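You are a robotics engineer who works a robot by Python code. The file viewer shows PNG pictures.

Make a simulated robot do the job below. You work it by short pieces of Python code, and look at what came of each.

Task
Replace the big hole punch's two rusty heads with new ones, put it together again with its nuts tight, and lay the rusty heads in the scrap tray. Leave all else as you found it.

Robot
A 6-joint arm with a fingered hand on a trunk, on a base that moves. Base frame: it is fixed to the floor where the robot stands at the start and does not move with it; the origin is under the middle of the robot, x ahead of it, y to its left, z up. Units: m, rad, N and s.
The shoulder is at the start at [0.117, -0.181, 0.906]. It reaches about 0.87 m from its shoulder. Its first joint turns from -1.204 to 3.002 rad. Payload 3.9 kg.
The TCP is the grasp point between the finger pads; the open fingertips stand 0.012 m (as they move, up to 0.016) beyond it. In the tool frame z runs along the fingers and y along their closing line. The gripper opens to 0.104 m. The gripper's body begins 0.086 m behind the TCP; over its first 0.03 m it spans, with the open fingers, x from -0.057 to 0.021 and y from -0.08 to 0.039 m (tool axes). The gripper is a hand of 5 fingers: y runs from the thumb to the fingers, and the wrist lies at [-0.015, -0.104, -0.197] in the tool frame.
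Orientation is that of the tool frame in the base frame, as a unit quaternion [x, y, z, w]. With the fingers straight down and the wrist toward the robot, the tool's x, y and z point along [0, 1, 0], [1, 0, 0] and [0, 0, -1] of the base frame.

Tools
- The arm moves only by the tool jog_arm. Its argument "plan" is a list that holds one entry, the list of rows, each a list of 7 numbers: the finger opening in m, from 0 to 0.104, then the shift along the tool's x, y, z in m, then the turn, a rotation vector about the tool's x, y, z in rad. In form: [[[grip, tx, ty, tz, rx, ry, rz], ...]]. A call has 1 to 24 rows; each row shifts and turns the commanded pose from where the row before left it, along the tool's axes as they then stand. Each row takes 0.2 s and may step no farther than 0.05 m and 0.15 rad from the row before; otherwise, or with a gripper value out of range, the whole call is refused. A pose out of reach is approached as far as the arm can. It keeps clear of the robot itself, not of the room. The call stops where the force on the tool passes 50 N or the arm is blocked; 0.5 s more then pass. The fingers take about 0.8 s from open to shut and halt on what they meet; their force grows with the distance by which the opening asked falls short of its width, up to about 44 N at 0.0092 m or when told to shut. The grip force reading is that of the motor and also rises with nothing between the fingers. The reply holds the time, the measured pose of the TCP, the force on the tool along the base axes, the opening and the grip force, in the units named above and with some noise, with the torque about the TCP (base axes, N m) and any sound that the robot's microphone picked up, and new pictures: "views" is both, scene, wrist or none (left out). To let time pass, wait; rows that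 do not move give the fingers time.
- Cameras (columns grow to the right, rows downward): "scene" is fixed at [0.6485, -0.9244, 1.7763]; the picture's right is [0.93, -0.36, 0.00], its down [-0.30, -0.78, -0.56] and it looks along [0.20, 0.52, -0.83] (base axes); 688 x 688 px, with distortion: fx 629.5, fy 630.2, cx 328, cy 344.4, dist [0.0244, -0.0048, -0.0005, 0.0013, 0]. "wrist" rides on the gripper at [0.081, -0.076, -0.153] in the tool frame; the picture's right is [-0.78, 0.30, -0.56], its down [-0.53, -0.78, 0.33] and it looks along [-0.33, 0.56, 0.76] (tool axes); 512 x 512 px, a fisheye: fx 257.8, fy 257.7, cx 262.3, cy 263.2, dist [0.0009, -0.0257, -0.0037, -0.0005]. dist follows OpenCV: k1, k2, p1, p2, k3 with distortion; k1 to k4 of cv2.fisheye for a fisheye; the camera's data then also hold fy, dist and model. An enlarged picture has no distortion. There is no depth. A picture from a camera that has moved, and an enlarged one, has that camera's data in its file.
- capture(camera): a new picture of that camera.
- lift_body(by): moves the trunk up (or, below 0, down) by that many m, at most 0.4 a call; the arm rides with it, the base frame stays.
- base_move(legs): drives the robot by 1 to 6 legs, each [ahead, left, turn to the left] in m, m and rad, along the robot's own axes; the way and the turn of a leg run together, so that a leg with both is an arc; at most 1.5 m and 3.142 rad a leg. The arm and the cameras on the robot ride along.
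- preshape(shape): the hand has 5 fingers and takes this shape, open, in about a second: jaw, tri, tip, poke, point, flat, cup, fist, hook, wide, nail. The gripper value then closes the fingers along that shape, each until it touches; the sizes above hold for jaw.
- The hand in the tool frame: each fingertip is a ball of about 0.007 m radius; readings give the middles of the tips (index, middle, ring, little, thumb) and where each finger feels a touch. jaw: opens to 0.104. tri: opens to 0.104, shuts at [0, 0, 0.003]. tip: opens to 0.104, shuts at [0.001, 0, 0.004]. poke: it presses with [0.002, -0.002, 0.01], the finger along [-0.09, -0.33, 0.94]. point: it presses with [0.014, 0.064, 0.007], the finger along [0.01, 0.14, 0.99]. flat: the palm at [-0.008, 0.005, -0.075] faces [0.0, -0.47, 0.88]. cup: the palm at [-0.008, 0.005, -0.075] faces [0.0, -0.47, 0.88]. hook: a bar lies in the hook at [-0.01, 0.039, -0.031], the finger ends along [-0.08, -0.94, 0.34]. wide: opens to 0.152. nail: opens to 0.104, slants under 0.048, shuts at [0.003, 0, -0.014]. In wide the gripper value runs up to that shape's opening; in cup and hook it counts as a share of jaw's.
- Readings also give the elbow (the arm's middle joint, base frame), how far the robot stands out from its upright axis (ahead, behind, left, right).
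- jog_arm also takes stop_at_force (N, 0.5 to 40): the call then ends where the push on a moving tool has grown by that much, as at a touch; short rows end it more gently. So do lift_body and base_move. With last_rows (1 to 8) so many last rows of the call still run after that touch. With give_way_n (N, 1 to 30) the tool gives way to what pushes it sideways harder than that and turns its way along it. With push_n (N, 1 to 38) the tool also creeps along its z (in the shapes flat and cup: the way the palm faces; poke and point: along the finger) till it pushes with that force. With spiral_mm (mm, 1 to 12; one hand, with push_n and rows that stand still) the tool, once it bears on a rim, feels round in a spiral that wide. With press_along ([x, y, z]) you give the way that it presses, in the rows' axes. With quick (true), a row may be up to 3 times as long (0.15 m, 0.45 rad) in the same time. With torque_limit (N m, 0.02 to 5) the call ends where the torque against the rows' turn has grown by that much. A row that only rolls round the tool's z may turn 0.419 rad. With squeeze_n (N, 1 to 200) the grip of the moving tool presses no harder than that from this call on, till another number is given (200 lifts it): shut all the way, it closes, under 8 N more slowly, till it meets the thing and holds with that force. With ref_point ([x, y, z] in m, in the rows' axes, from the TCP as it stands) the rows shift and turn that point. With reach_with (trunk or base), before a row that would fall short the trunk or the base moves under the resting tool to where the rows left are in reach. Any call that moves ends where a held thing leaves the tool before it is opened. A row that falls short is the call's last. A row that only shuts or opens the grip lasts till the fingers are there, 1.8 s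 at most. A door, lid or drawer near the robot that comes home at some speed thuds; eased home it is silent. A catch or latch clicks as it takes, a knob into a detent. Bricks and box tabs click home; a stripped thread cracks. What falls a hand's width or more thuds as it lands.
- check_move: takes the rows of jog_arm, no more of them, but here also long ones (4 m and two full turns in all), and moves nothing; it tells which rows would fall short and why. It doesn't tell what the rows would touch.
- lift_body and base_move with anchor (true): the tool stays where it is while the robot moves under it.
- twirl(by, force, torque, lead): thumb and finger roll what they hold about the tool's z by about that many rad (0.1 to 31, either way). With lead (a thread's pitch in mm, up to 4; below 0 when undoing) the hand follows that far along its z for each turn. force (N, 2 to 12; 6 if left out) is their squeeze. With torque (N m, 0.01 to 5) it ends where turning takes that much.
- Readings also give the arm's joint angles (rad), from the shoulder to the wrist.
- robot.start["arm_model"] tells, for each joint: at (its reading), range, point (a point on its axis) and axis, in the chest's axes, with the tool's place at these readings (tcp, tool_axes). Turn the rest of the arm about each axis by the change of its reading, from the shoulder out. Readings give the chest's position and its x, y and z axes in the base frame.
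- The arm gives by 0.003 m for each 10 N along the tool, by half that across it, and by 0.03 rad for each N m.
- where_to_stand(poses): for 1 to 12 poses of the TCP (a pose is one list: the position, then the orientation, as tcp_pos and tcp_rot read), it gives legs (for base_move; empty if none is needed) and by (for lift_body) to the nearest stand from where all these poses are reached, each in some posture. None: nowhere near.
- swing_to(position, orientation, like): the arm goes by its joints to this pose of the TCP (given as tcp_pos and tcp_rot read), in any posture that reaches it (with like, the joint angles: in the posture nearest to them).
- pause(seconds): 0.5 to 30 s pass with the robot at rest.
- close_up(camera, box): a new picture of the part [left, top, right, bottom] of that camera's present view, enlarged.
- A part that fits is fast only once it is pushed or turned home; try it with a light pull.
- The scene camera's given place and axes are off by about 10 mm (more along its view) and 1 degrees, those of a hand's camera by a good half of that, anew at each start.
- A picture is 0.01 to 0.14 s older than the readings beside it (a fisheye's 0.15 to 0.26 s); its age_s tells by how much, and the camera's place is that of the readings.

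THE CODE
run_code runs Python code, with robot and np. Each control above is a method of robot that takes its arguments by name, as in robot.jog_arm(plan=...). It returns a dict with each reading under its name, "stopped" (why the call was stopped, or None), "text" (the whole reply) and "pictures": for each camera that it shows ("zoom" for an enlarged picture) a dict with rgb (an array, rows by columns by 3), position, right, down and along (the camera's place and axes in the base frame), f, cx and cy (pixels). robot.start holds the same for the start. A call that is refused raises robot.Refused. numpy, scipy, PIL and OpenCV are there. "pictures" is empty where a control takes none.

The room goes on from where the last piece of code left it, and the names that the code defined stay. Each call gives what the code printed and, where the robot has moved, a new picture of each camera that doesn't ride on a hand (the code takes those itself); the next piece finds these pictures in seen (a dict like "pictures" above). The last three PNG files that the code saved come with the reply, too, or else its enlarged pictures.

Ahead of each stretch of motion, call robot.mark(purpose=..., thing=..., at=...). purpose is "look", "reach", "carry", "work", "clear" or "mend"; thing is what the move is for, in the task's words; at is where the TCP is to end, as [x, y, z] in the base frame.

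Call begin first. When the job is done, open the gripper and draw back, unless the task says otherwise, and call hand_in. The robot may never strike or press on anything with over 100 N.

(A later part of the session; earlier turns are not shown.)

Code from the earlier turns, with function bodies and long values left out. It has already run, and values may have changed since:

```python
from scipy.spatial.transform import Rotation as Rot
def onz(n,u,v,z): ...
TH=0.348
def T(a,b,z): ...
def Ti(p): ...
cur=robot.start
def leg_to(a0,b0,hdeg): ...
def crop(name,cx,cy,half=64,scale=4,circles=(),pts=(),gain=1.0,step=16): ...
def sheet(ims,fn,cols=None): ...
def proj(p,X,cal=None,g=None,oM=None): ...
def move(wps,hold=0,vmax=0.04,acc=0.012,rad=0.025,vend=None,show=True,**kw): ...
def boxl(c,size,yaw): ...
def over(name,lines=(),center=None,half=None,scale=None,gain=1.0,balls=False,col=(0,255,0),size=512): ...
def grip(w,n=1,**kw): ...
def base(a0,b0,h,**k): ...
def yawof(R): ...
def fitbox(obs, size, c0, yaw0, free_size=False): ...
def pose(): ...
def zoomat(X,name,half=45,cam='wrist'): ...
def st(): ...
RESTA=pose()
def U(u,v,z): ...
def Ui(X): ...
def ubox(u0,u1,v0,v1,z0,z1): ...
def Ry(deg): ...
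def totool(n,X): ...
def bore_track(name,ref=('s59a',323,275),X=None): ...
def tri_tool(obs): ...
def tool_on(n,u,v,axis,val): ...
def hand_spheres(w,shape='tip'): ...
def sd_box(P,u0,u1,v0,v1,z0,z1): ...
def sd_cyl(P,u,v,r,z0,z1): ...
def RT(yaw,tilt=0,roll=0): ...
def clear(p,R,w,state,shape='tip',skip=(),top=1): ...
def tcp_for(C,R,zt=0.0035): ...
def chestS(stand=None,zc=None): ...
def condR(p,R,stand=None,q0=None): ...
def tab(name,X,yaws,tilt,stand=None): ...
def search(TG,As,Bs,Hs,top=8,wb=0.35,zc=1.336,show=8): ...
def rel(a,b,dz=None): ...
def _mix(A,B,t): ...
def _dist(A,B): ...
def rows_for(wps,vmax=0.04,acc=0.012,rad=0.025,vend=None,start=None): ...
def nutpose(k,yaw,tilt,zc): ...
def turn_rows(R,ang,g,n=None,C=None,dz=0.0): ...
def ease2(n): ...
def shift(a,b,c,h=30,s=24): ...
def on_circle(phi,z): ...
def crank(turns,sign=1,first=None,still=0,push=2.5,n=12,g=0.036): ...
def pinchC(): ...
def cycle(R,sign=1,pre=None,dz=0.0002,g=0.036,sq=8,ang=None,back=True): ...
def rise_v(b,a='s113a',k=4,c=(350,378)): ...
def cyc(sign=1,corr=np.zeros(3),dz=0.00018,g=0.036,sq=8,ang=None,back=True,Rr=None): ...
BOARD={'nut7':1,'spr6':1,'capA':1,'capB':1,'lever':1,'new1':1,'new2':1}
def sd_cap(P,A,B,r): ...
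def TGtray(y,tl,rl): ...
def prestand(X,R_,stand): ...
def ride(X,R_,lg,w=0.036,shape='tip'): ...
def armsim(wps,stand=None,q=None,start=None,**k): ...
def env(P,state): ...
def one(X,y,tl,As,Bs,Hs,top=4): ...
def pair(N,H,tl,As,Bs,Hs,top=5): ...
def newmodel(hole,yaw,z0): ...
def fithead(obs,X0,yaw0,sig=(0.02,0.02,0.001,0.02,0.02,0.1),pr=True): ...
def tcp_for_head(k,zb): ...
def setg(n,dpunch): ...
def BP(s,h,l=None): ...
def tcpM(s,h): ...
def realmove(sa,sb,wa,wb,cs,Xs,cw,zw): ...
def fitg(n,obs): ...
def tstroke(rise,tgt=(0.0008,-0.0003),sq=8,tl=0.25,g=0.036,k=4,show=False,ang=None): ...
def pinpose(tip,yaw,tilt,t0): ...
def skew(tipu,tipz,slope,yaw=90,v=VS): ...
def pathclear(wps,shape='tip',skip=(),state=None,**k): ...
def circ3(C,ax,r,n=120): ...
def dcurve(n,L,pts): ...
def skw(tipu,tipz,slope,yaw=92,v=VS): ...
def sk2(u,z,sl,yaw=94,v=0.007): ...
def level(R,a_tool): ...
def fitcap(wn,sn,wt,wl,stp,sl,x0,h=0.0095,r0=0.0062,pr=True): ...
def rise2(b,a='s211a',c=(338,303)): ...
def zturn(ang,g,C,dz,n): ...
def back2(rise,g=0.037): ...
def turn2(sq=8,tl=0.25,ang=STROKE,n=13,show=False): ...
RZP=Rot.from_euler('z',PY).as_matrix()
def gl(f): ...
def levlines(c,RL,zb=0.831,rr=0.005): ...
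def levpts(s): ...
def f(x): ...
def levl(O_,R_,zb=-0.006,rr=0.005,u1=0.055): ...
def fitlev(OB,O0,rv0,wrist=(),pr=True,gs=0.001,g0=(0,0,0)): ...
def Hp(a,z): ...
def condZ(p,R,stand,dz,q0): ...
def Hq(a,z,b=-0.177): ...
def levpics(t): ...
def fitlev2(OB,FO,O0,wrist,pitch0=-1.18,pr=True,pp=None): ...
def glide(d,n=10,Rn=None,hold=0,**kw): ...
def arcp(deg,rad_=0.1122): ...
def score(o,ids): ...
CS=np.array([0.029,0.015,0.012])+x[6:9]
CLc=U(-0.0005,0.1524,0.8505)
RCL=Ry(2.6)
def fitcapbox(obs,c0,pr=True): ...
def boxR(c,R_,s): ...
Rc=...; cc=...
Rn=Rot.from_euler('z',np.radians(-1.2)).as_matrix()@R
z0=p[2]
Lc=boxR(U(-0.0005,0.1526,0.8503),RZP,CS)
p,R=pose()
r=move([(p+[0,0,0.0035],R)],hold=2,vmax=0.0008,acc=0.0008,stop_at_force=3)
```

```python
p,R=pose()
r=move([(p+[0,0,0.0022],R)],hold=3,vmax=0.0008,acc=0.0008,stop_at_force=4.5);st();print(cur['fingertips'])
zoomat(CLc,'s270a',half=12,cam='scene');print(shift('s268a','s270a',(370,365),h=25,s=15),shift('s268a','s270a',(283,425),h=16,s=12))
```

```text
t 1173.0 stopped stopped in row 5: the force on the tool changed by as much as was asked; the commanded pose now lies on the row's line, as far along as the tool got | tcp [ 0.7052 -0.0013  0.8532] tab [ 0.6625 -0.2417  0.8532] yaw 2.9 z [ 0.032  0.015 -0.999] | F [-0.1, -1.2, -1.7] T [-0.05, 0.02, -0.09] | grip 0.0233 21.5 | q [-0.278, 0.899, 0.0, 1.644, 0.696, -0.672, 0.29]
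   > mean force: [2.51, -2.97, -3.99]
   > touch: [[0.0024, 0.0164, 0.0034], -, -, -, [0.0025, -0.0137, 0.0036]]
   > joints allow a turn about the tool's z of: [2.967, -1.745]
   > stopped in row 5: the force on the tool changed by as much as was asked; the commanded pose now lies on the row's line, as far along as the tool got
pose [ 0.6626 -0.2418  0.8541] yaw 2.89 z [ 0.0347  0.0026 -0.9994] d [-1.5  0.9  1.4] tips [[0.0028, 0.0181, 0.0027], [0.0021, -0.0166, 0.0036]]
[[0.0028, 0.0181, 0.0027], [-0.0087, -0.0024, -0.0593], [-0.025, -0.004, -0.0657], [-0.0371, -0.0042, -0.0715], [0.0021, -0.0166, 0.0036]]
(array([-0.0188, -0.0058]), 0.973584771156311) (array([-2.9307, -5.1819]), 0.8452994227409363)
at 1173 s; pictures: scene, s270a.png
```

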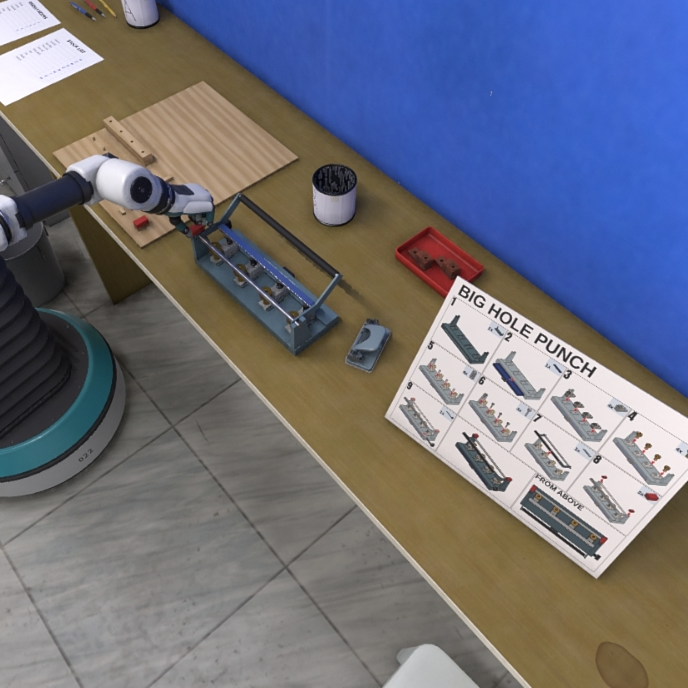

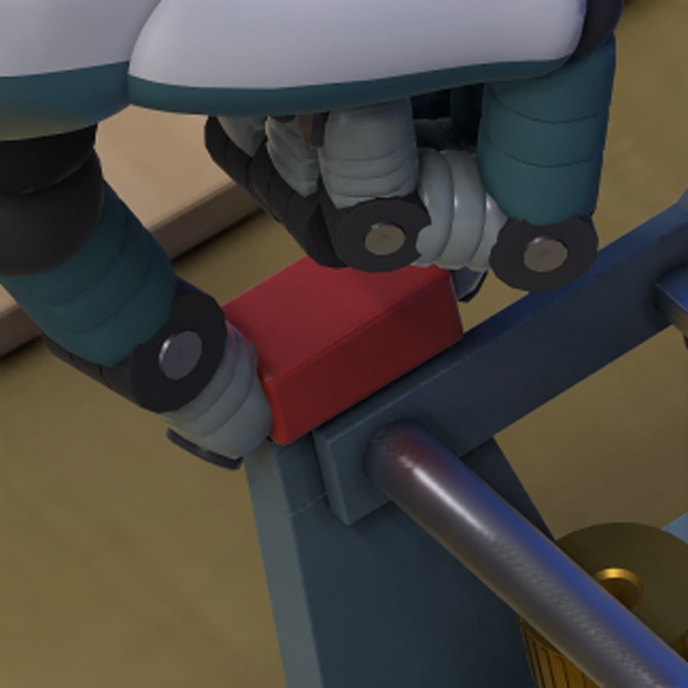

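```python
x=fitbox([('s263a',586,475,(1,1,1)),('s263a',432,556,(-1,1,1)),('s263a',483,610,(-1,-1,1)),('s263a',637,526,(1,-1,1)),('s263a',499,662,(-1,-1,-1)),('s263a',653,578,(1,-1,-1)),('w262a',384,226,(1,1,1)),('w262a',428,251,(1,-1,1)),('w262a',362,230,(1,1,-1)),('w262a',322,337,(-1,1,-1))],CS,RESTA[0],TH)
CA=x[:3].copy();CA[2]=0.7732;RA2=Ry(np.clip(np.degrees(x[5]),-2,2));GA=CA+[0,0,0.0037]
robot.mark(purpose='clear',thing="the left red cap",at=[float(x) for x in pose()[0]+[0,0,0.035]])
r=grip(0.044,squeeze_n=10);p,R=pose()
w=[(p+[0,0,0.036],R,0.044),(GA+[0,0,0.095],RA2,0.044),(GA+[0,0,0.018],RA2,0.044)];armsim(w)
robot.mark(purpose='reach',thing="the right red cap",at=[float(x) for x in GA])
r=move(w,hold=2,vmax=0.034,acc=0.008,vend=0.005);st()
zoomat(GA,'w271a',half=45);zoomat(GA,'s271a',half=26,cam='scene');zoomat(CLc,'s271b',half=12,cam='scene')
Lc=boxl(CA,CS,yawof(RA2))
sheet([over('w271a',Lc,balls=True,center=(256,256),half=128,scale=3,gain=1.4),over('s271a',Lc,balls=True,center=(344,344),half=192,scale=2,gain=1.2)],'o.png')
```

```text
center [ 0.6148 -0.0734  0.7724] rot deg(a,b,z) [1.3 1.  0.5] size [0.0291 0.0151 0.0117] res [ 0.5  1.   1.2  2.2 -0.7  0.2 -1.2  1.2 -0.3 -1.7 -2.  -0.5  0.9 -1.8  1.  -1.7 -0.7 -0.9  1.4 -0.2]
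t 1174.5 stopped None | tcp [ 0.7048 -0.0026  0.8542] tab [ 0.6617 -0.2428  0.8542] yaw 3.2 z [ 0.033  0.017 -0.999] | F [0.0, -0.5, -0.5] T [0.0, 0.04, 0.02] | grip 0.0453 0.1 | q [-0.281, 0.902, 0.0, 1.644, 0.702, -0.668, 0.286]
   > mean force: [-1.79, 1.59, -0.84]
   > joints allow a turn about the tool's z of: [2.967, -1.745]
rows 10 sheet 0.535 sv 0.055 body 0.21 dq 0.16 lowest joint 0.948 [-0.23  0.3   0.    1.78  0.12 -0.91  0.29]
t 1177.4 stopped None | tcp [0.6034 0.1409 0.7956] tab [ 0.6153 -0.0733  0.7956] yaw 0.3 z [ 0.002 -0.001 -1.   ] | F [0.5, 0.1, -0.4] T [-0.02, -0.02, -0.01] | grip 0.0452 0.0 | q [-0.241, 0.3, 0.0, 1.792, 0.106, -0.915, 0.3]
   > mean force: [0.31, -0.2, 0.0]
   > joints allow a turn about the tool's z of: [2.443, -2.443]
pose [ 0.6149 -0.073   0.7951] yaw 0.20 z [ 0.0026 -0.0022 -1.    ] d [ 1.6 -0.9 -0.2] tips [[0.0008, 0.0288, 0.004], [0.0002, -0.0308, 0.003]]
at 1177 s; pictures: scene, s271a.png, s271b.png, o.png
```

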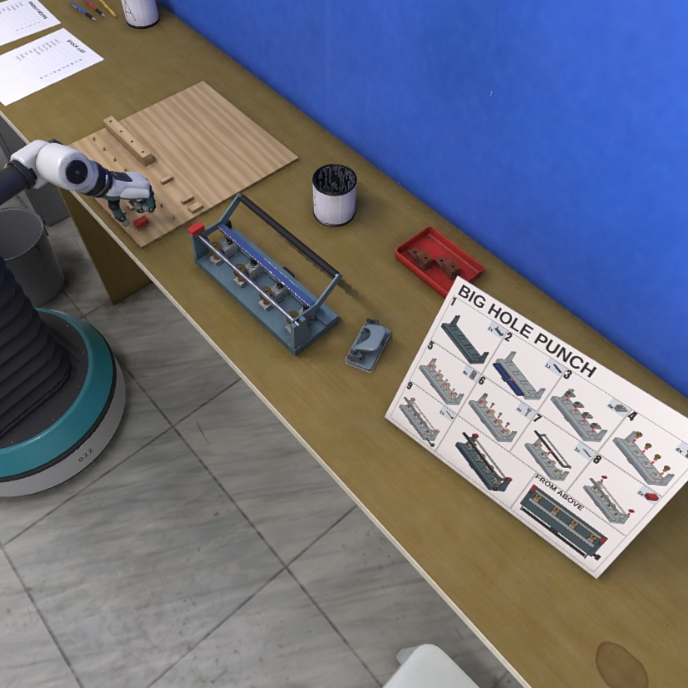

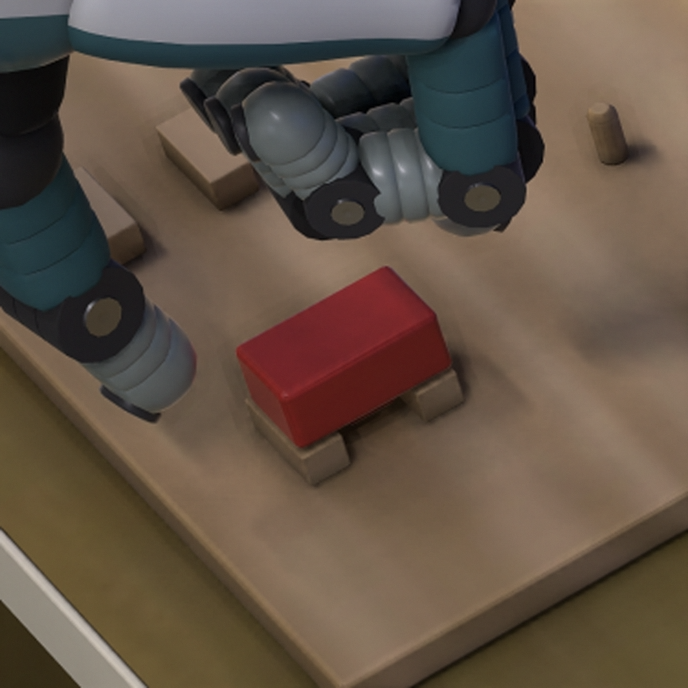

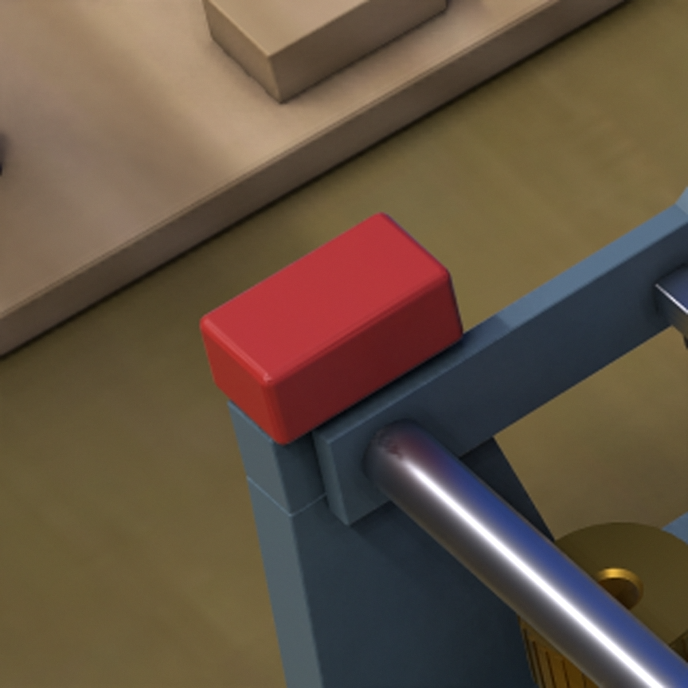

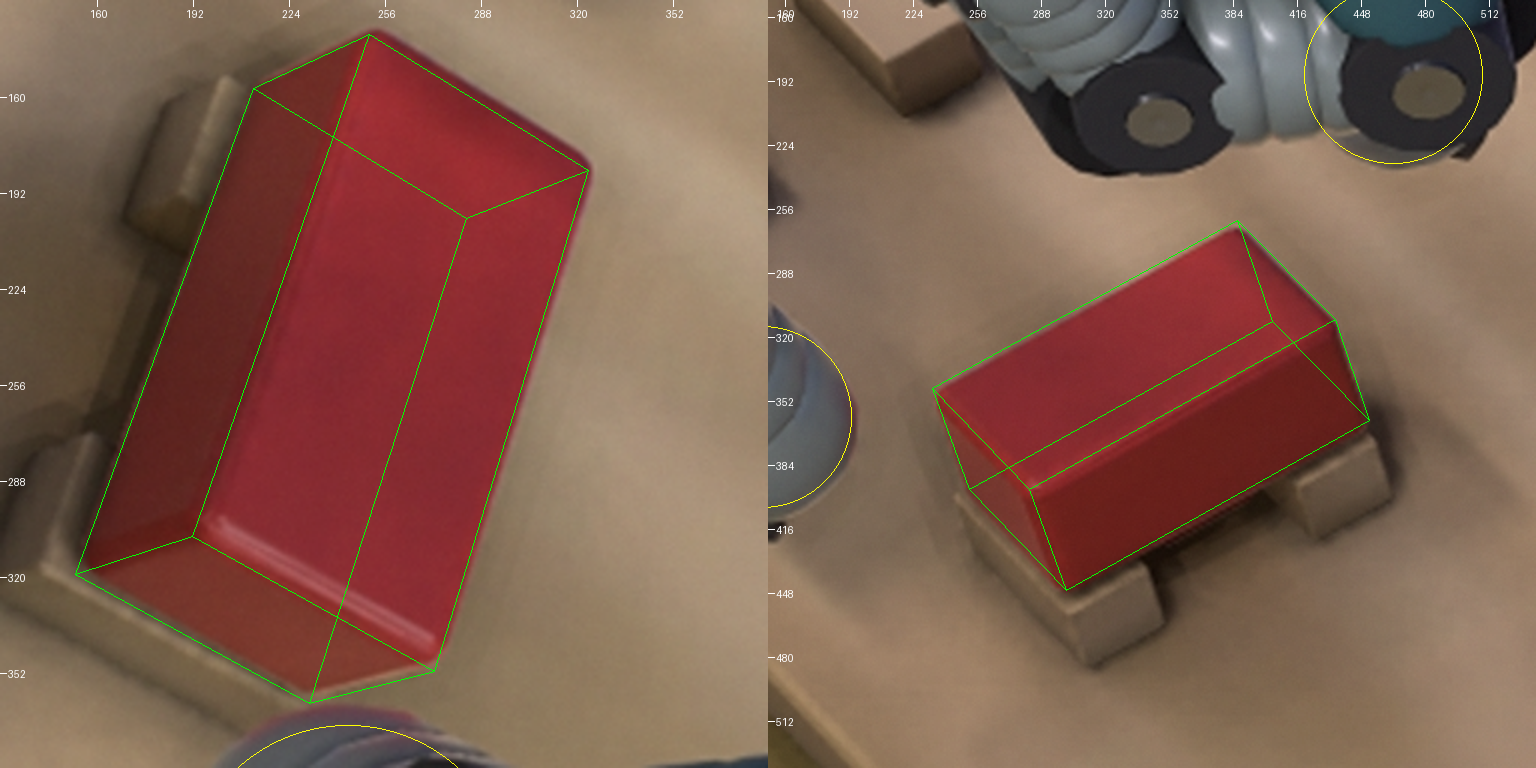

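```python
GA=GA+T(0.0006,0,0)
r=move([(GA+[0,0,0.008],RA2,0.044),(GA,RA2,0.044)],hold=1,vmax=0.006,acc=0.003,stop_at_force=3.5);st()
r=grip(0.0,squeeze_n=14);print(cur['fingertips'])
zoomat(GA,'w272a',half=45)
CRc=U(0.0,-0.1531,0.8508);SR=(0.225,0.02,0)
tg=CRc+[0,0,0.010]-RCL@np.array([0.0005,0.001,0.004])
ph,Rh=prestand(tg+[0,0,0.03],RCL,SR);print(Ti(ph).round(3),Ui(ph).round(3),np.degrees(yawof(Rh)-TH))
p,R=pose();w=[(p+[0,0,0.112],R),(ph,Rh)];armsim(w)
lg=leg_to(*SR);x0,y0,H0_=cur['robot x, y, heading'];B0=np.array([x0,y0,0])
for t in np.linspace(0,1,6):
    th=lg[2]*t;V=np.eye(2) if abs(th)<1e-5 else np.array([[np.sin(th),-(1-np.cos(th))],[1-np.cos(th),np.sin(th)]])/th
    d=Rot.from_euler('z',H0_).apply(np.r_[V@np.array(lg[:2])*t,0]);print(Ui(B0+d+Rot.from_euler('z',th).apply(ph-B0)).round(3),end=' ')
print([round(float(condR(tg+[0,0,dz],RCL,SR,np.array(cur['joint angles']))[0]),3) for dz in (0.03,0,-0.015)])
over('w272a',boxl(CA,CS,yawof(RA2)),balls=True,gain=1.4).save('o.png')
```

```text
t 1178.9 stopped None | tcp [0.6039 0.1415 0.7757] tab [ 0.616  -0.0729  0.7757] yaw 0.8 z [ 0.002 -0.001 -1.   ] | F [0.1, 0.6, 1.1] T [0.04, 0.0, -0.01] | grip 0.0452 0.1 | q [-0.23, 0.286, 0.0, 1.728, 0.11, -0.86, 0.274]
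   > joints allow a turn about the tool's z of: [2.793, -2.967]
pose [ 0.6155 -0.0731  0.7756] yaw 0.78 z [ 0.     -0.0007 -1.    ] d [ 0.2 -1.   0.3] tips [[0.0008, 0.0288, 0.004], [0.0002, -0.0308, 0.003]]
t 1180.7 stopped None | tcp [0.6039 0.1413 0.7757] tab [ 0.6159 -0.0731  0.7757] yaw 0.8 z [ 0.002 -0.001 -1.   ] | F [0.2, 0.1, 0.1] T [-0.01, 0.01, 0.02] | grip 0.0273 13.8 | q [-0.23, 0.286, 0.0, 1.728, 0.11, -0.86, 0.274]
   > mean force: [0.18, -0.08, -0.06]
   > touch: [[0.001, 0.014, 0.004], -, -, -, [0.0009, -0.0167, 0.0025]]
   > joints allow a turn about the tool's z of: [2.793, -2.967]
[[0.0007, 0.0178, 0.0042], [-0.0093, -0.0048, -0.0541], [-0.0251, -0.0061, -0.0618], [-0.0358, -0.0081, -0.0665], [0.0001, -0.0204, 0.0025]]
[ 0.732 -0.288  0.895] [0.066 0.102 0.895] 12.913240312354818
rows 12 sheet 0.456 sv 0.059 body 0.21 dq 0.18 lowest joint 0.940 [ 0.17  0.88  0.    1.27  1.07 -0.93 -0.35]
[0.066 0.102 0.895] [0.056 0.05  0.895] [ 0.045 -0.001  0.895] [ 0.031 -0.053  0.895] [ 0.016 -0.103  0.895] [-0.001 -0.154  0.895] [0.06, 0.058, 0.056]
at 1181 s; pictures: scene, w272a.png, o.png
```

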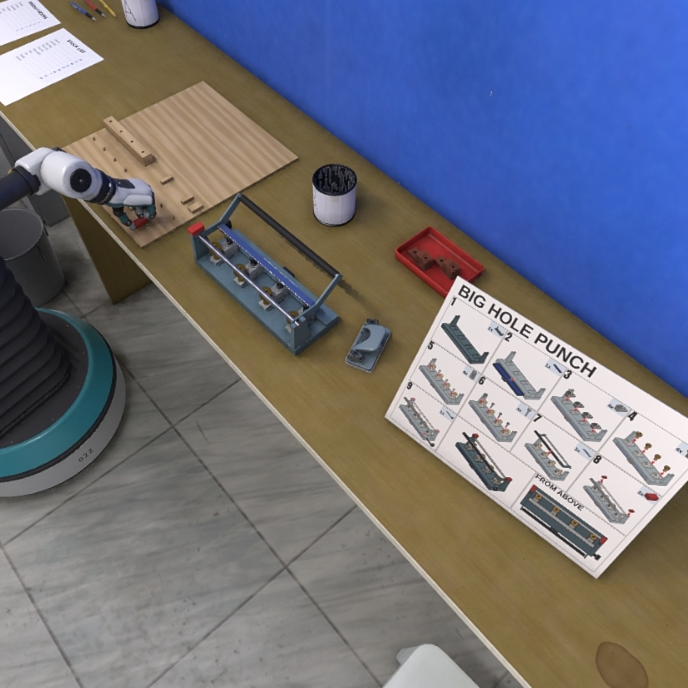

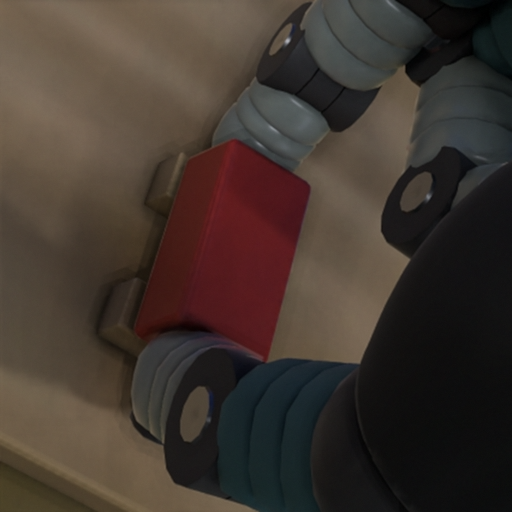

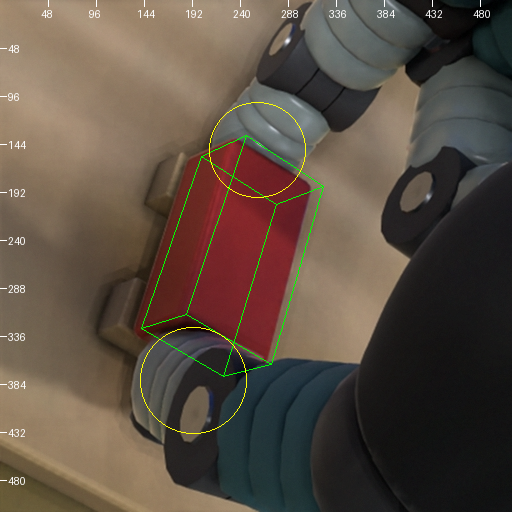

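```python
Xm=U(-0.02,-0.135,0.905);ph,Rh=prestand(Xm,RCL,SR);print(Ui(ph).round(3))
p,R=pose();w=[(p+[0,0,0.125],R),(ph,Rh)];q=armsim(w)
print(round(float(condR(Xm,RCL,SR,q)[0]),3))
robot.mark(purpose='carry',thing="the right red cap",at=[float(x) for x in tg-[0,0,0.010]])
r=move(w,vmax=0.036,acc=0.008);BOARD['capA']=0
r=base(*SR);st()
tg=CRc+[0,0,0.010]-RCL@np.array([0.001,-0.0013,0.004])
w=[(tg+[0,0,0.018],RCL),(tg,RCL)];armsim(w,rad=0.012)
r=move(w,hold=2,vmax=0.014,acc=0.005,vend=0.003,rad=0.012);st();print(cur['fingertips'])
zoomat(CRc,'w273a',half=45);zoomat(CRc,'s273a',half=12,cam='scene')
sheet([crop('w273a',266,230,128,3,gain=1.5),crop('s273a',344,344,192,2,gain=1.4,step=32)],'o.png')
```

```text
[0.044 0.117 0.905]
rows 11 sheet 0.479 sv 0.059 body 0.21 dq 0.19 lowest joint 0.941 [-0.    0.97  0.    1.45  1.09 -0.87 -0.19]
0.059
t 1183.9 stopped None | tcp [ 0.7604 -0.0157  0.9059] tab [ 0.7095 -0.2741  0.9059] yaw 12.9 z [ 0.  0. -1.] | F [0.2, 0.3, -0.5] T [-0.02, -0.01, -0.04] | grip 0.0277 14.4 | q [-0.024, 0.984, 0.0, 1.485, 1.08, -0.853, -0.159]
   > touch: [[0.0014, 0.014, 0.0038], -, -, -, [0.0011, -0.0157, 0.0019]]
   > joints allow a turn about the tool's z of: [2.618, -0.873]
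t 1186.3 stopped None | tcp [ 0.7988 -0.2717  0.9048] tab [ 0.6583 -0.5278  0.9048] yaw 2.7 z [ 0.002 -0.001 -1.   ] | F [-0.4, 0.6, 0.1] T [-0.02, 0.02, -0.01] | grip 0.0272 14.0 | q [-0.026, 0.984, 0.0, 1.487, 1.079, -0.853, -0.157]
   > touch: [[0.0003, 0.0137, 0.0025], -, -, -, [0.0038, -0.0162, 0.0025]]
stand [0.2236 0.0211] 0.0
pose [ 0.6581 -0.5281  0.9051] yaw 2.74 z [ 0.0017 -0.0007 -1.    ] d [-0.7 -0.5  0.6] tips [[-0.0008, 0.0177, 0.003], [0.0024, -0.0208, 0.0021]]
rows 4 sheet 0.282 sv 0.058 body 0.90 dq 0.11 lowest joint 1.018 [ 0.22  0.81  0.    1.17  1.04 -0.91 -0.43]
t 1188.7 stopped None | tcp [ 0.8253 -0.2858  0.8673] tab [ 0.6784 -0.5501  0.8673] yaw 2.7 z [ 0.002 -0.001 -1.   ] | F [0.0, -0.2, 0.4] T [-0.02, -0.02, 0.01] | grip 0.0264 14.0 | q [0.19, 0.831, 0.0, 1.206, 1.052, -0.897, -0.407]
   > mean force: [-0.11, -0.13, 0.21]
   > touch: [[0.0, 0.0139, 0.0029], -, -, -, [0.0009, -0.0156, 0.0023]]
   > joints allow a turn about the tool's z of: [2.269, -0.524]
pose [ 0.6784 -0.5493  0.8666] yaw 2.71 z [ 0.0019 -0.0003 -1.    ] d [ 2.5  0.6 -0.7] tips [[-0.0008, 0.0177, 0.003], [0.0011, -0.0206, 0.0026]]
[[-0.0008, 0.0177, 0.003], [-0.0096, -0.0032, -0.0581], [-0.0253, -0.0054, -0.065], [-0.0369, -0.0063, -0.0715], [0.0011, -0.0206, 0.0026]]
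at 1189 s; pictures: scene, w273a.png, s273a.png, o.png
```

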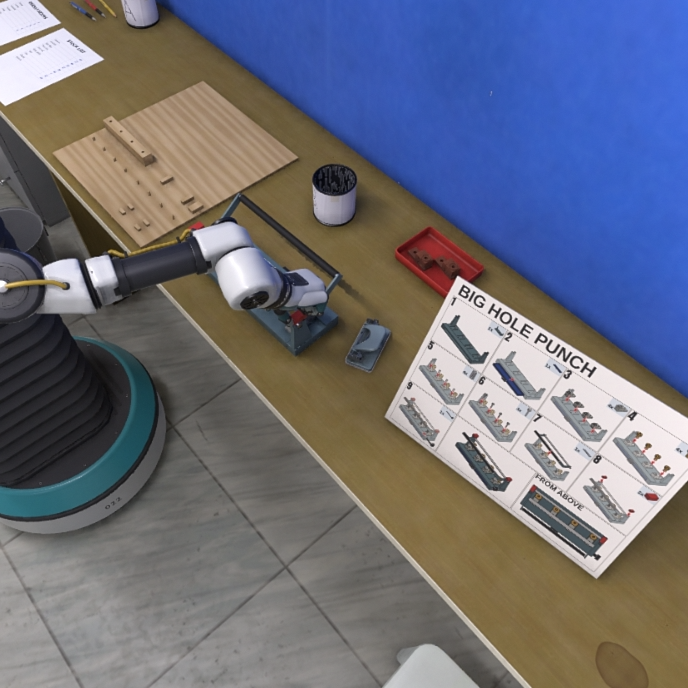

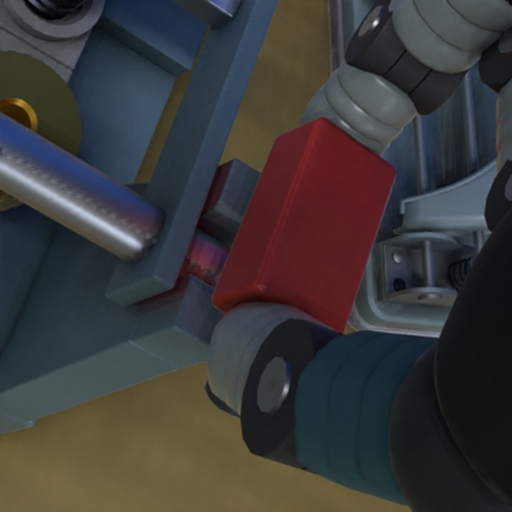

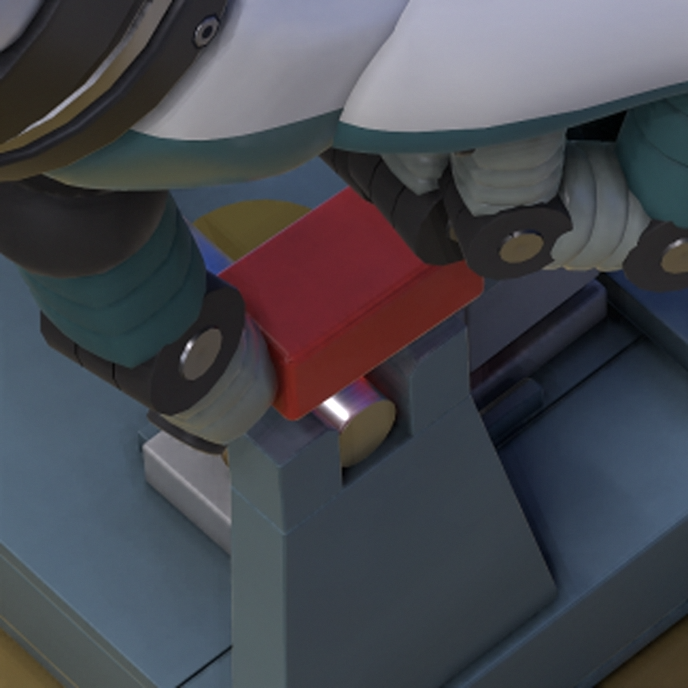

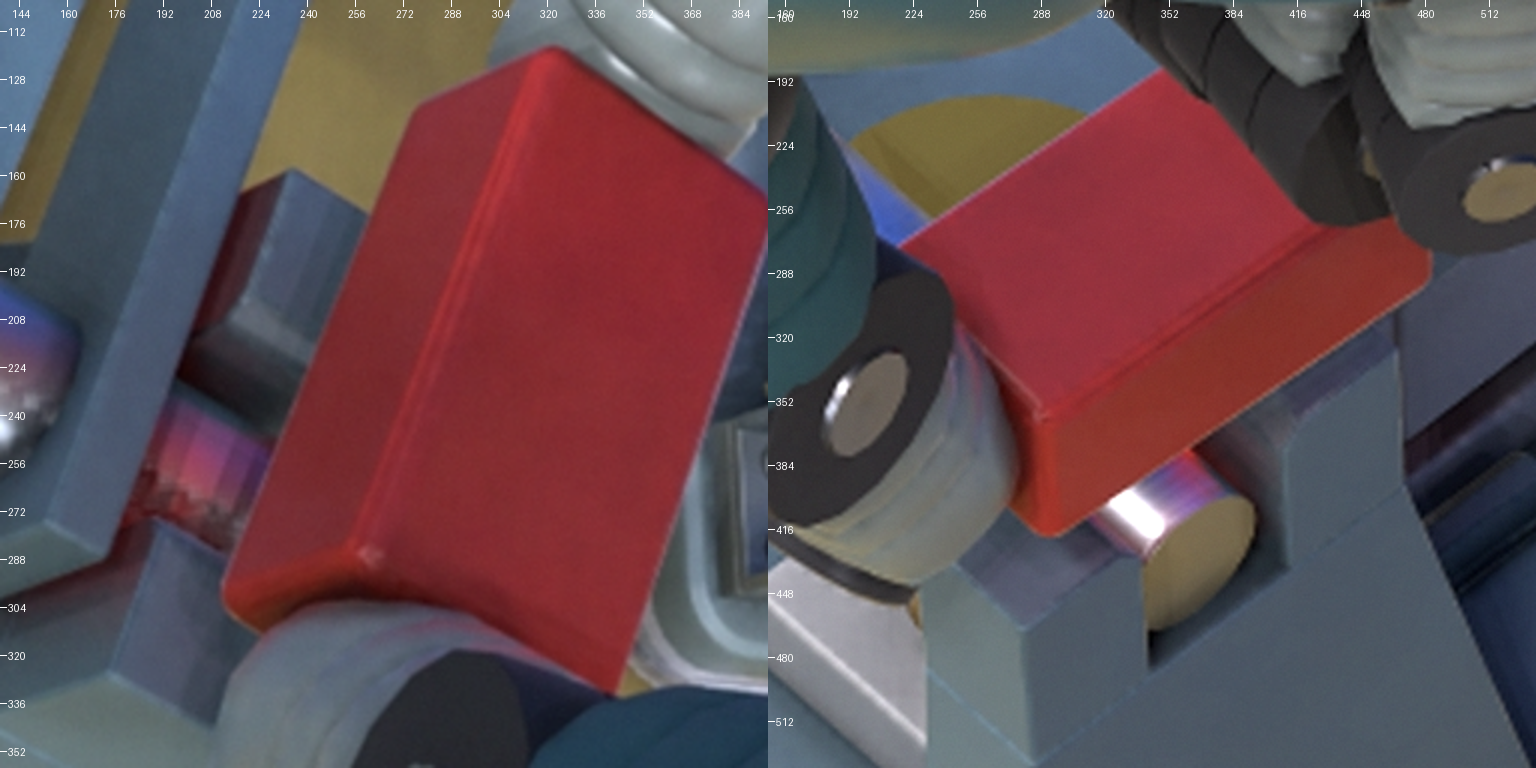

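```python
print(proj('s273a',U(-0.0147,-0.1577,0.8445)).round(1),proj('s273a',U(-0.006,-0.158,0.8313)).round(1))
fitg('w273a',[(U(-0.0147,-0.1482,0.8445),174,326.3),(U(0.0148,-0.1479,0.8445),235,158),(U(-0.0147,-0.1482,0.831),131,340)])
cc,Rc=fitcapbox([('w273a',321.7,115.7,(1,1,1)),('w273a',396.5,168.5,(1,-1,1)),('w273a',276.7,136.7,(1,1,-1)),('w273a',210.3,302,(-1,1,-1)),('w273a',257.7,286,(-1,1,1)),('s273a',291,362,(-1,-1,1)),('s273a',292.5,422.5,(-1,-1,-1)),('s273a',484.5,293.5,(1,-1,-1))],CRc+[0,0,0.01])
Lc=boxR(cc,Rc,CS)+ubox(-0.0147,0.0147,-0.1577,-0.1481,0.831,0.8445);CT2=totool('w273a',cc);print(CT2.round(4))
sheet([over('w273a',Lc,center=(280,230),half=128,scale=3,gain=1.4),over('s273a',Lc,center=(344,344),half=192,scale=2,gain=1.3)],'o.png')
# seated left cap, for reference
_=fitcapbox([('s271b',383,210,(1,1,1)),('s271b',197,321,(-1,1,1)),('s271b',268,381,(-1,-1,1)),('s271b',451,273,(1,-1,1)),('s271b',283,447,(-1,-1,-1)),('s271b',464,336,(1,-1,-1))],CLc) if False else None
for uv in ((383,210),(197,321),(268,381),(451,273)): print(Ui(onz('s271b',*uv,0.8565)).round(4),end=' ')
```

```text
[[279.4 466.5]] [[341.7 490.6]]
cam shift mm [ 0.5  0.7 -0.4] res [ 0.3  0.2 -0.6 -0.2  0.2 -0. ]
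cap [ 0.0001 -0.1545  0.8632] rot(u,v,z) [ 1.1  1.5 -2.7] res [-0.1 -0.7 -0.6  1.  -0.8 -0.2  0.6  0.5  0.2  0.6 -0.6  0.5 -0.5 -1.1  1.8 -0.2]
[ 0.0009 -0.0013  0.003 ]
[0.0145 0.1602 0.8565] [-0.0149  0.1608  0.8565] [-0.0145  0.1459  0.8565] [0.0142 0.1451 0.8565]
at 1189 s; pictures: o.png
```

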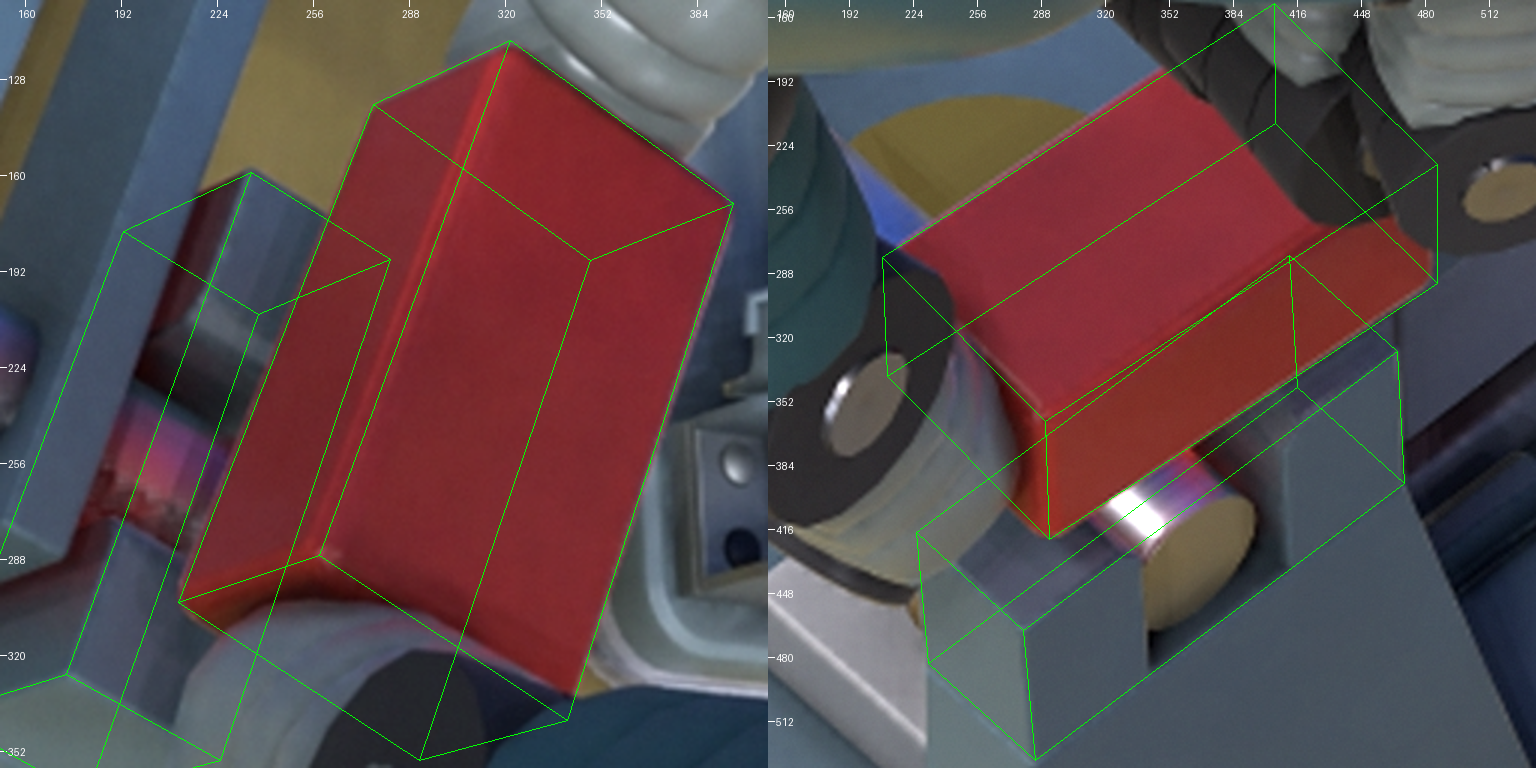

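```python
p,R=pose();dR=Rot.from_rotvec(0.7*Rot.from_matrix(RZP@Rc.T).as_rotvec()).as_matrix();tgc=U(0.0,-0.1529,0.8552)
pc_=p+R@CT2;Rn=dR@R;pn=pc_+(tgc-cc)+dR@(p-pc_)
r=move([(pn+[0,0,0.003],Rn),(pn,Rn)],hold=2,vmax=0.004,acc=0.002,rad=0.002,stop_at_force=3);st()
zoomat(CRc,'w274a',half=45);zoomat(CRc,'s274a',half=12,cam='scene')
sheet([crop('w274a',256,230,128,3,gain=1.5),crop('s274a',344,344,192,2,gain=1.4,step=32)],'o.png')
```

```text
t 1190.2 stopped None | tcp [ 0.8226 -0.2834  0.8581] tab [ 0.6766 -0.5469  0.8581] yaw 4.3 z [ 0.018 -0.005 -1.   ] | F [-0.6, -0.8, 0.5] T [0.02, 0.01, -0.01] | grip 0.0254 13.4 | q [0.185, 0.82, 0.0, 1.192, 1.07, -0.874, -0.463]
   > mean force: [0.3, 0.03, -0.78]
   > touch: [[-0.0006, 0.014, 0.0042], -, -, -, [-0.0004, -0.016, 0.0031]]
   > joints allow a turn about the tool's z of: [2.269, -0.524]
pose [ 0.6771 -0.5465  0.8583] yaw 4.31 z [ 0.0157 -0.0102 -0.9998] d [0.  1.6 0.1] tips [[-0.0004, 0.0181, 0.004], [-0.0011, -0.021, 0.0031]]
at 1190 s; pictures: scene, w274a.png, s274a.png, o.png
```

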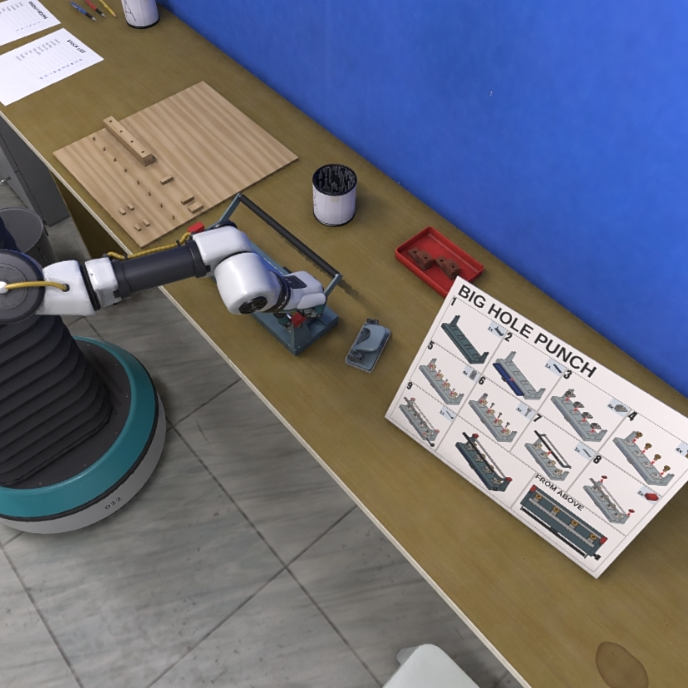

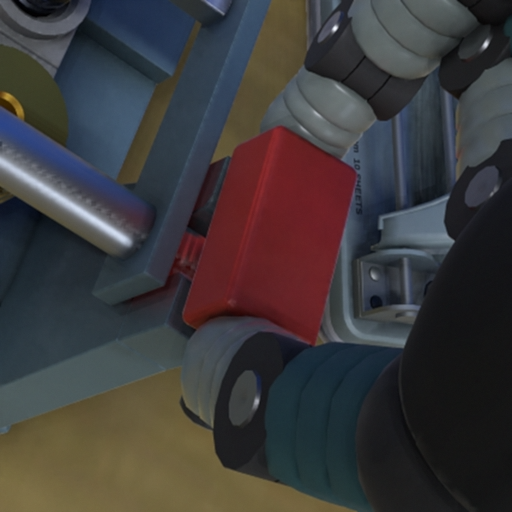

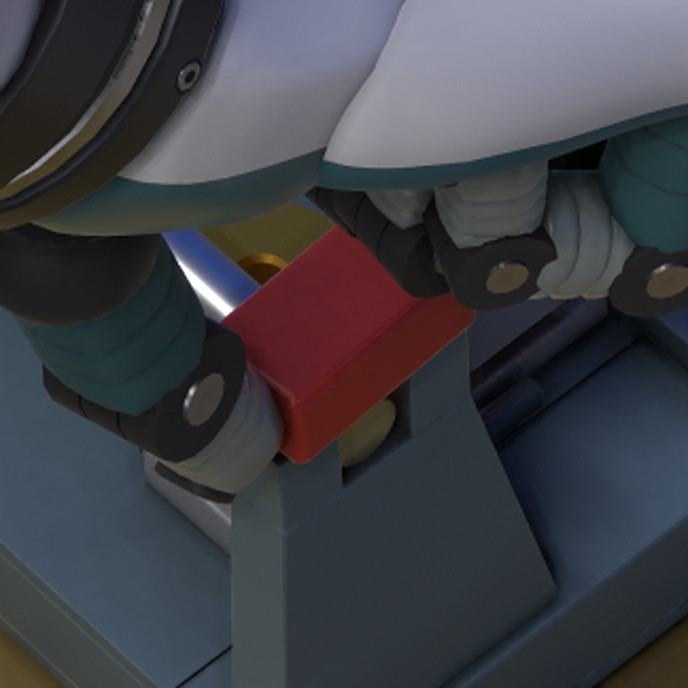

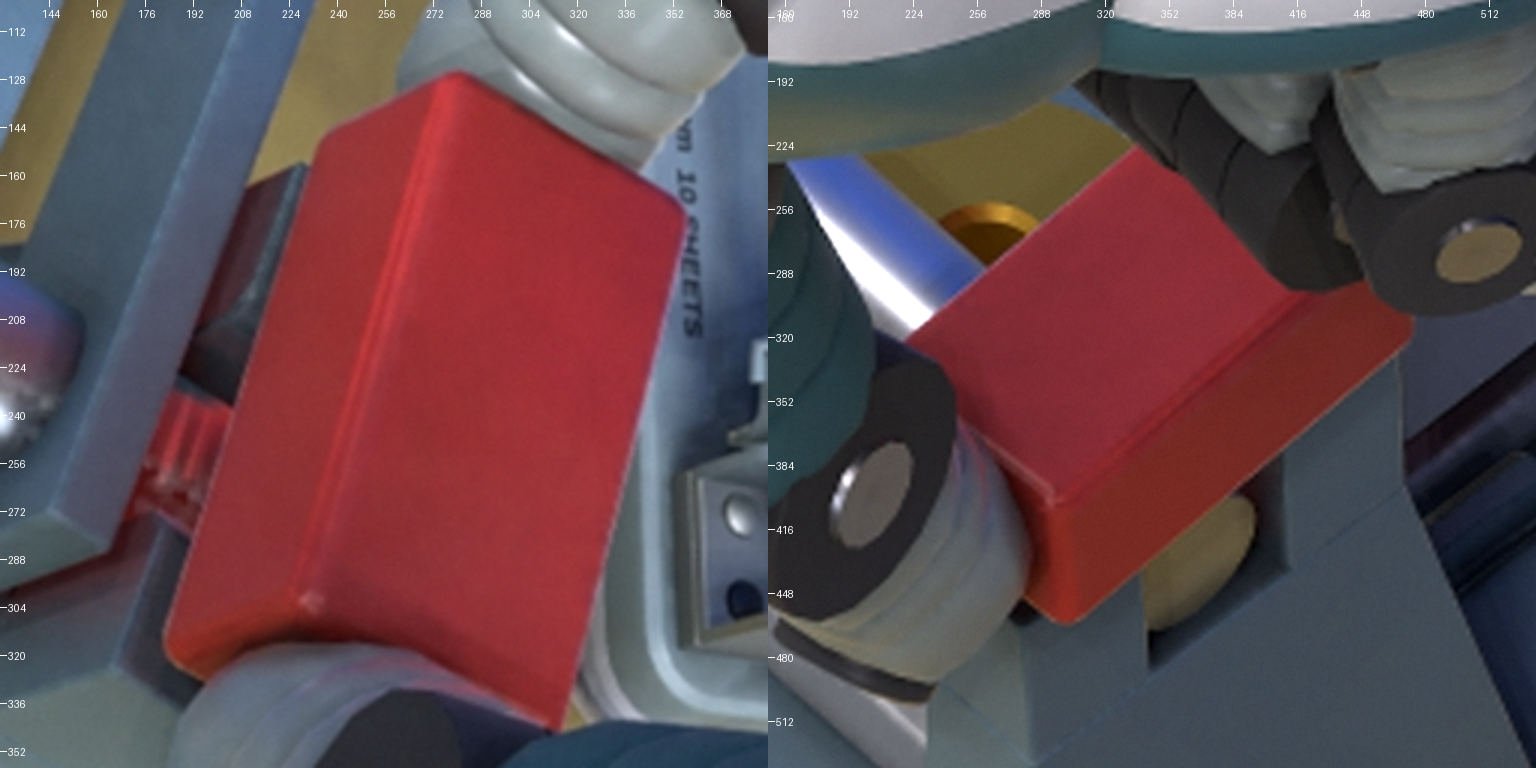

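```python
fitg('w274a',[(U(-0.0147,-0.1482,0.8445),165.5,326),(U(0.0148,-0.1479,0.8445),229.5,156),(U(-0.0147,-0.1482,0.831),120,339)])
cc,Rc=fitcapbox([('w274a',278.5,123.5,(1,1,1)),('w274a',358.5,171,(1,-1,1)),('w274a',236,145.5,(1,1,-1)),('w274a',180.5,318,(-1,1,-1)),('w274a',227.5,301.5,(-1,1,1)),('s274a',298,404,(-1,-1,1)),('s274a',301,466.5,(-1,-1,-1)),('s274a',475.5,321,(1,-1,-1))],CRc+[0,0,0.005])
Lc=boxR(cc,Rc,CS)+ubox(-0.0147,0.0147,-0.1577,-0.1481,0.831,0.8445);CT2=totool('w274a',cc);print(CT2.round(4))
sheet([over('w274a',Lc,center=(256,230),half=128,scale=3,gain=1.4),over('s274a',Lc,center=(344,344),half=192,scale=2,gain=1.3)],'o.png')
```

```text
cam shift mm [ 1.1 -0.5  0.6] res [ 1.2 -0.8 -1.  -0.2 -0.3  1. ]
cap [-0.0005 -0.1539  0.8557] rot(u,v,z) [0.7 1.  2.5] res [ 1.6  1.1 -2.5  2.9 -2.   0.7 -1.   1.1 -0.2  1.9  0.4 -0.1 -0.  -4.4  3.6 -1.3]
[-0.0001 -0.0014  0.0032]
at 1190 s; pictures: o.png
```

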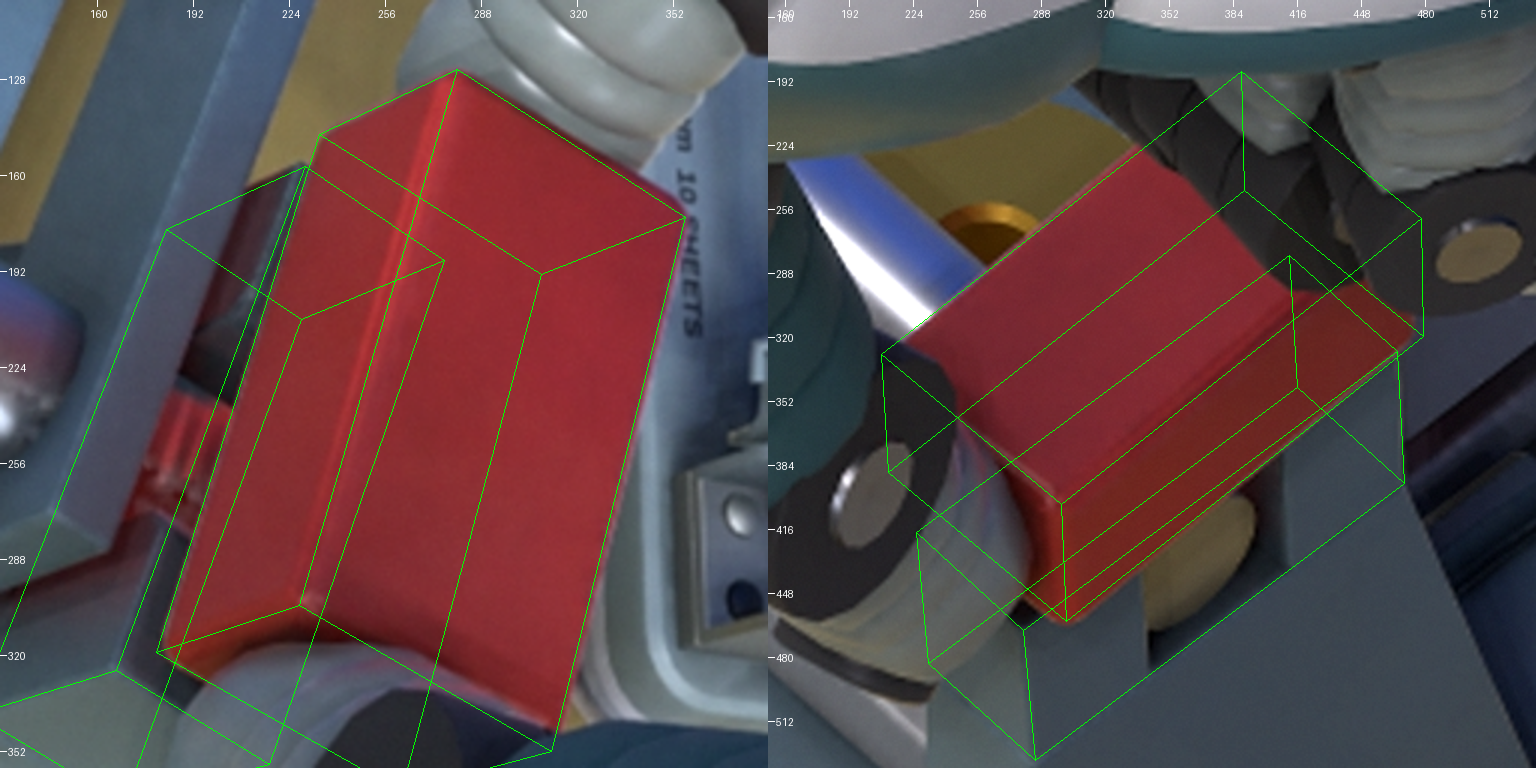

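```python
p,R=pose();Rn=Rot.from_euler('z',np.radians(-1.2)).as_matrix()@R;z0=p[2];q=p+RZP@np.array([0.0003,0.0007,0])
robot.mark(purpose='work',thing="the right red cap",at=[float(x) for x in q-[0,0,0.005]])
r=move([(q+[0,0,-0.002],Rn),(q+[0,0,-0.0098],Rn)],hold=2,vmax=0.0012,acc=0.001,rad=0.001,stop_at_force=12,squeeze_n=22);st();print(z0-pose()[0][2],cur['fingertips'])
zoomat(CRc,'w275a',half=45);zoomat(CRc,'s275a',half=12,cam='scene')
Lc=boxR(U(0.0,-0.1529,0.8505),RZP,CS)
sheet([crop('w275a',256,230,128,3,gain=1.5),over('s275a',Lc,center=(344,344),half=192,scale=2,gain=1.3)],'o.png')
```

```text
t 1193.2 stopped None | tcp [ 0.8244 -0.2827  0.8534] tab [ 0.6786 -0.5469  0.8534] yaw 3.4 z [ 0.028 -0.009 -1.   ] | F [-1.5, -2.6, 10.5] T [-0.02, 0.06, 0.0] | grip 0.022 22.5 | q [0.192, 0.805, 0.0, 1.175, 1.047, -0.855, -0.459]
   > mean force: [-0.85, -1.89, 9.88]
   > touch: [[-0.0007, 0.0137, 0.0042], -, -, -, [0.0011, -0.0165, 0.0029]]
   > joints allow a turn about the tool's z of: [2.269, -0.524]
   > heard: snap
pose [ 0.6787 -0.5467  0.8532] yaw 3.40 z [ 0.0241 -0.0178 -0.9996] d [ 0.7  0.3 -0.4] tips [[-0.0004, 0.0181, 0.004], [0.0015, -0.0195, 0.0033]]
0.0051750884870609415 [[-0.0004, 0.0181, 0.004], [-0.0096, -0.0032, -0.0581], [-0.0253, -0.0054, -0.065], [-0.0369, -0.0063, -0.0715], [0.0015, -0.0195, 0.0033]]
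at 1193 s; pictures: scene, w275a.png, s275a.png, o.png
```

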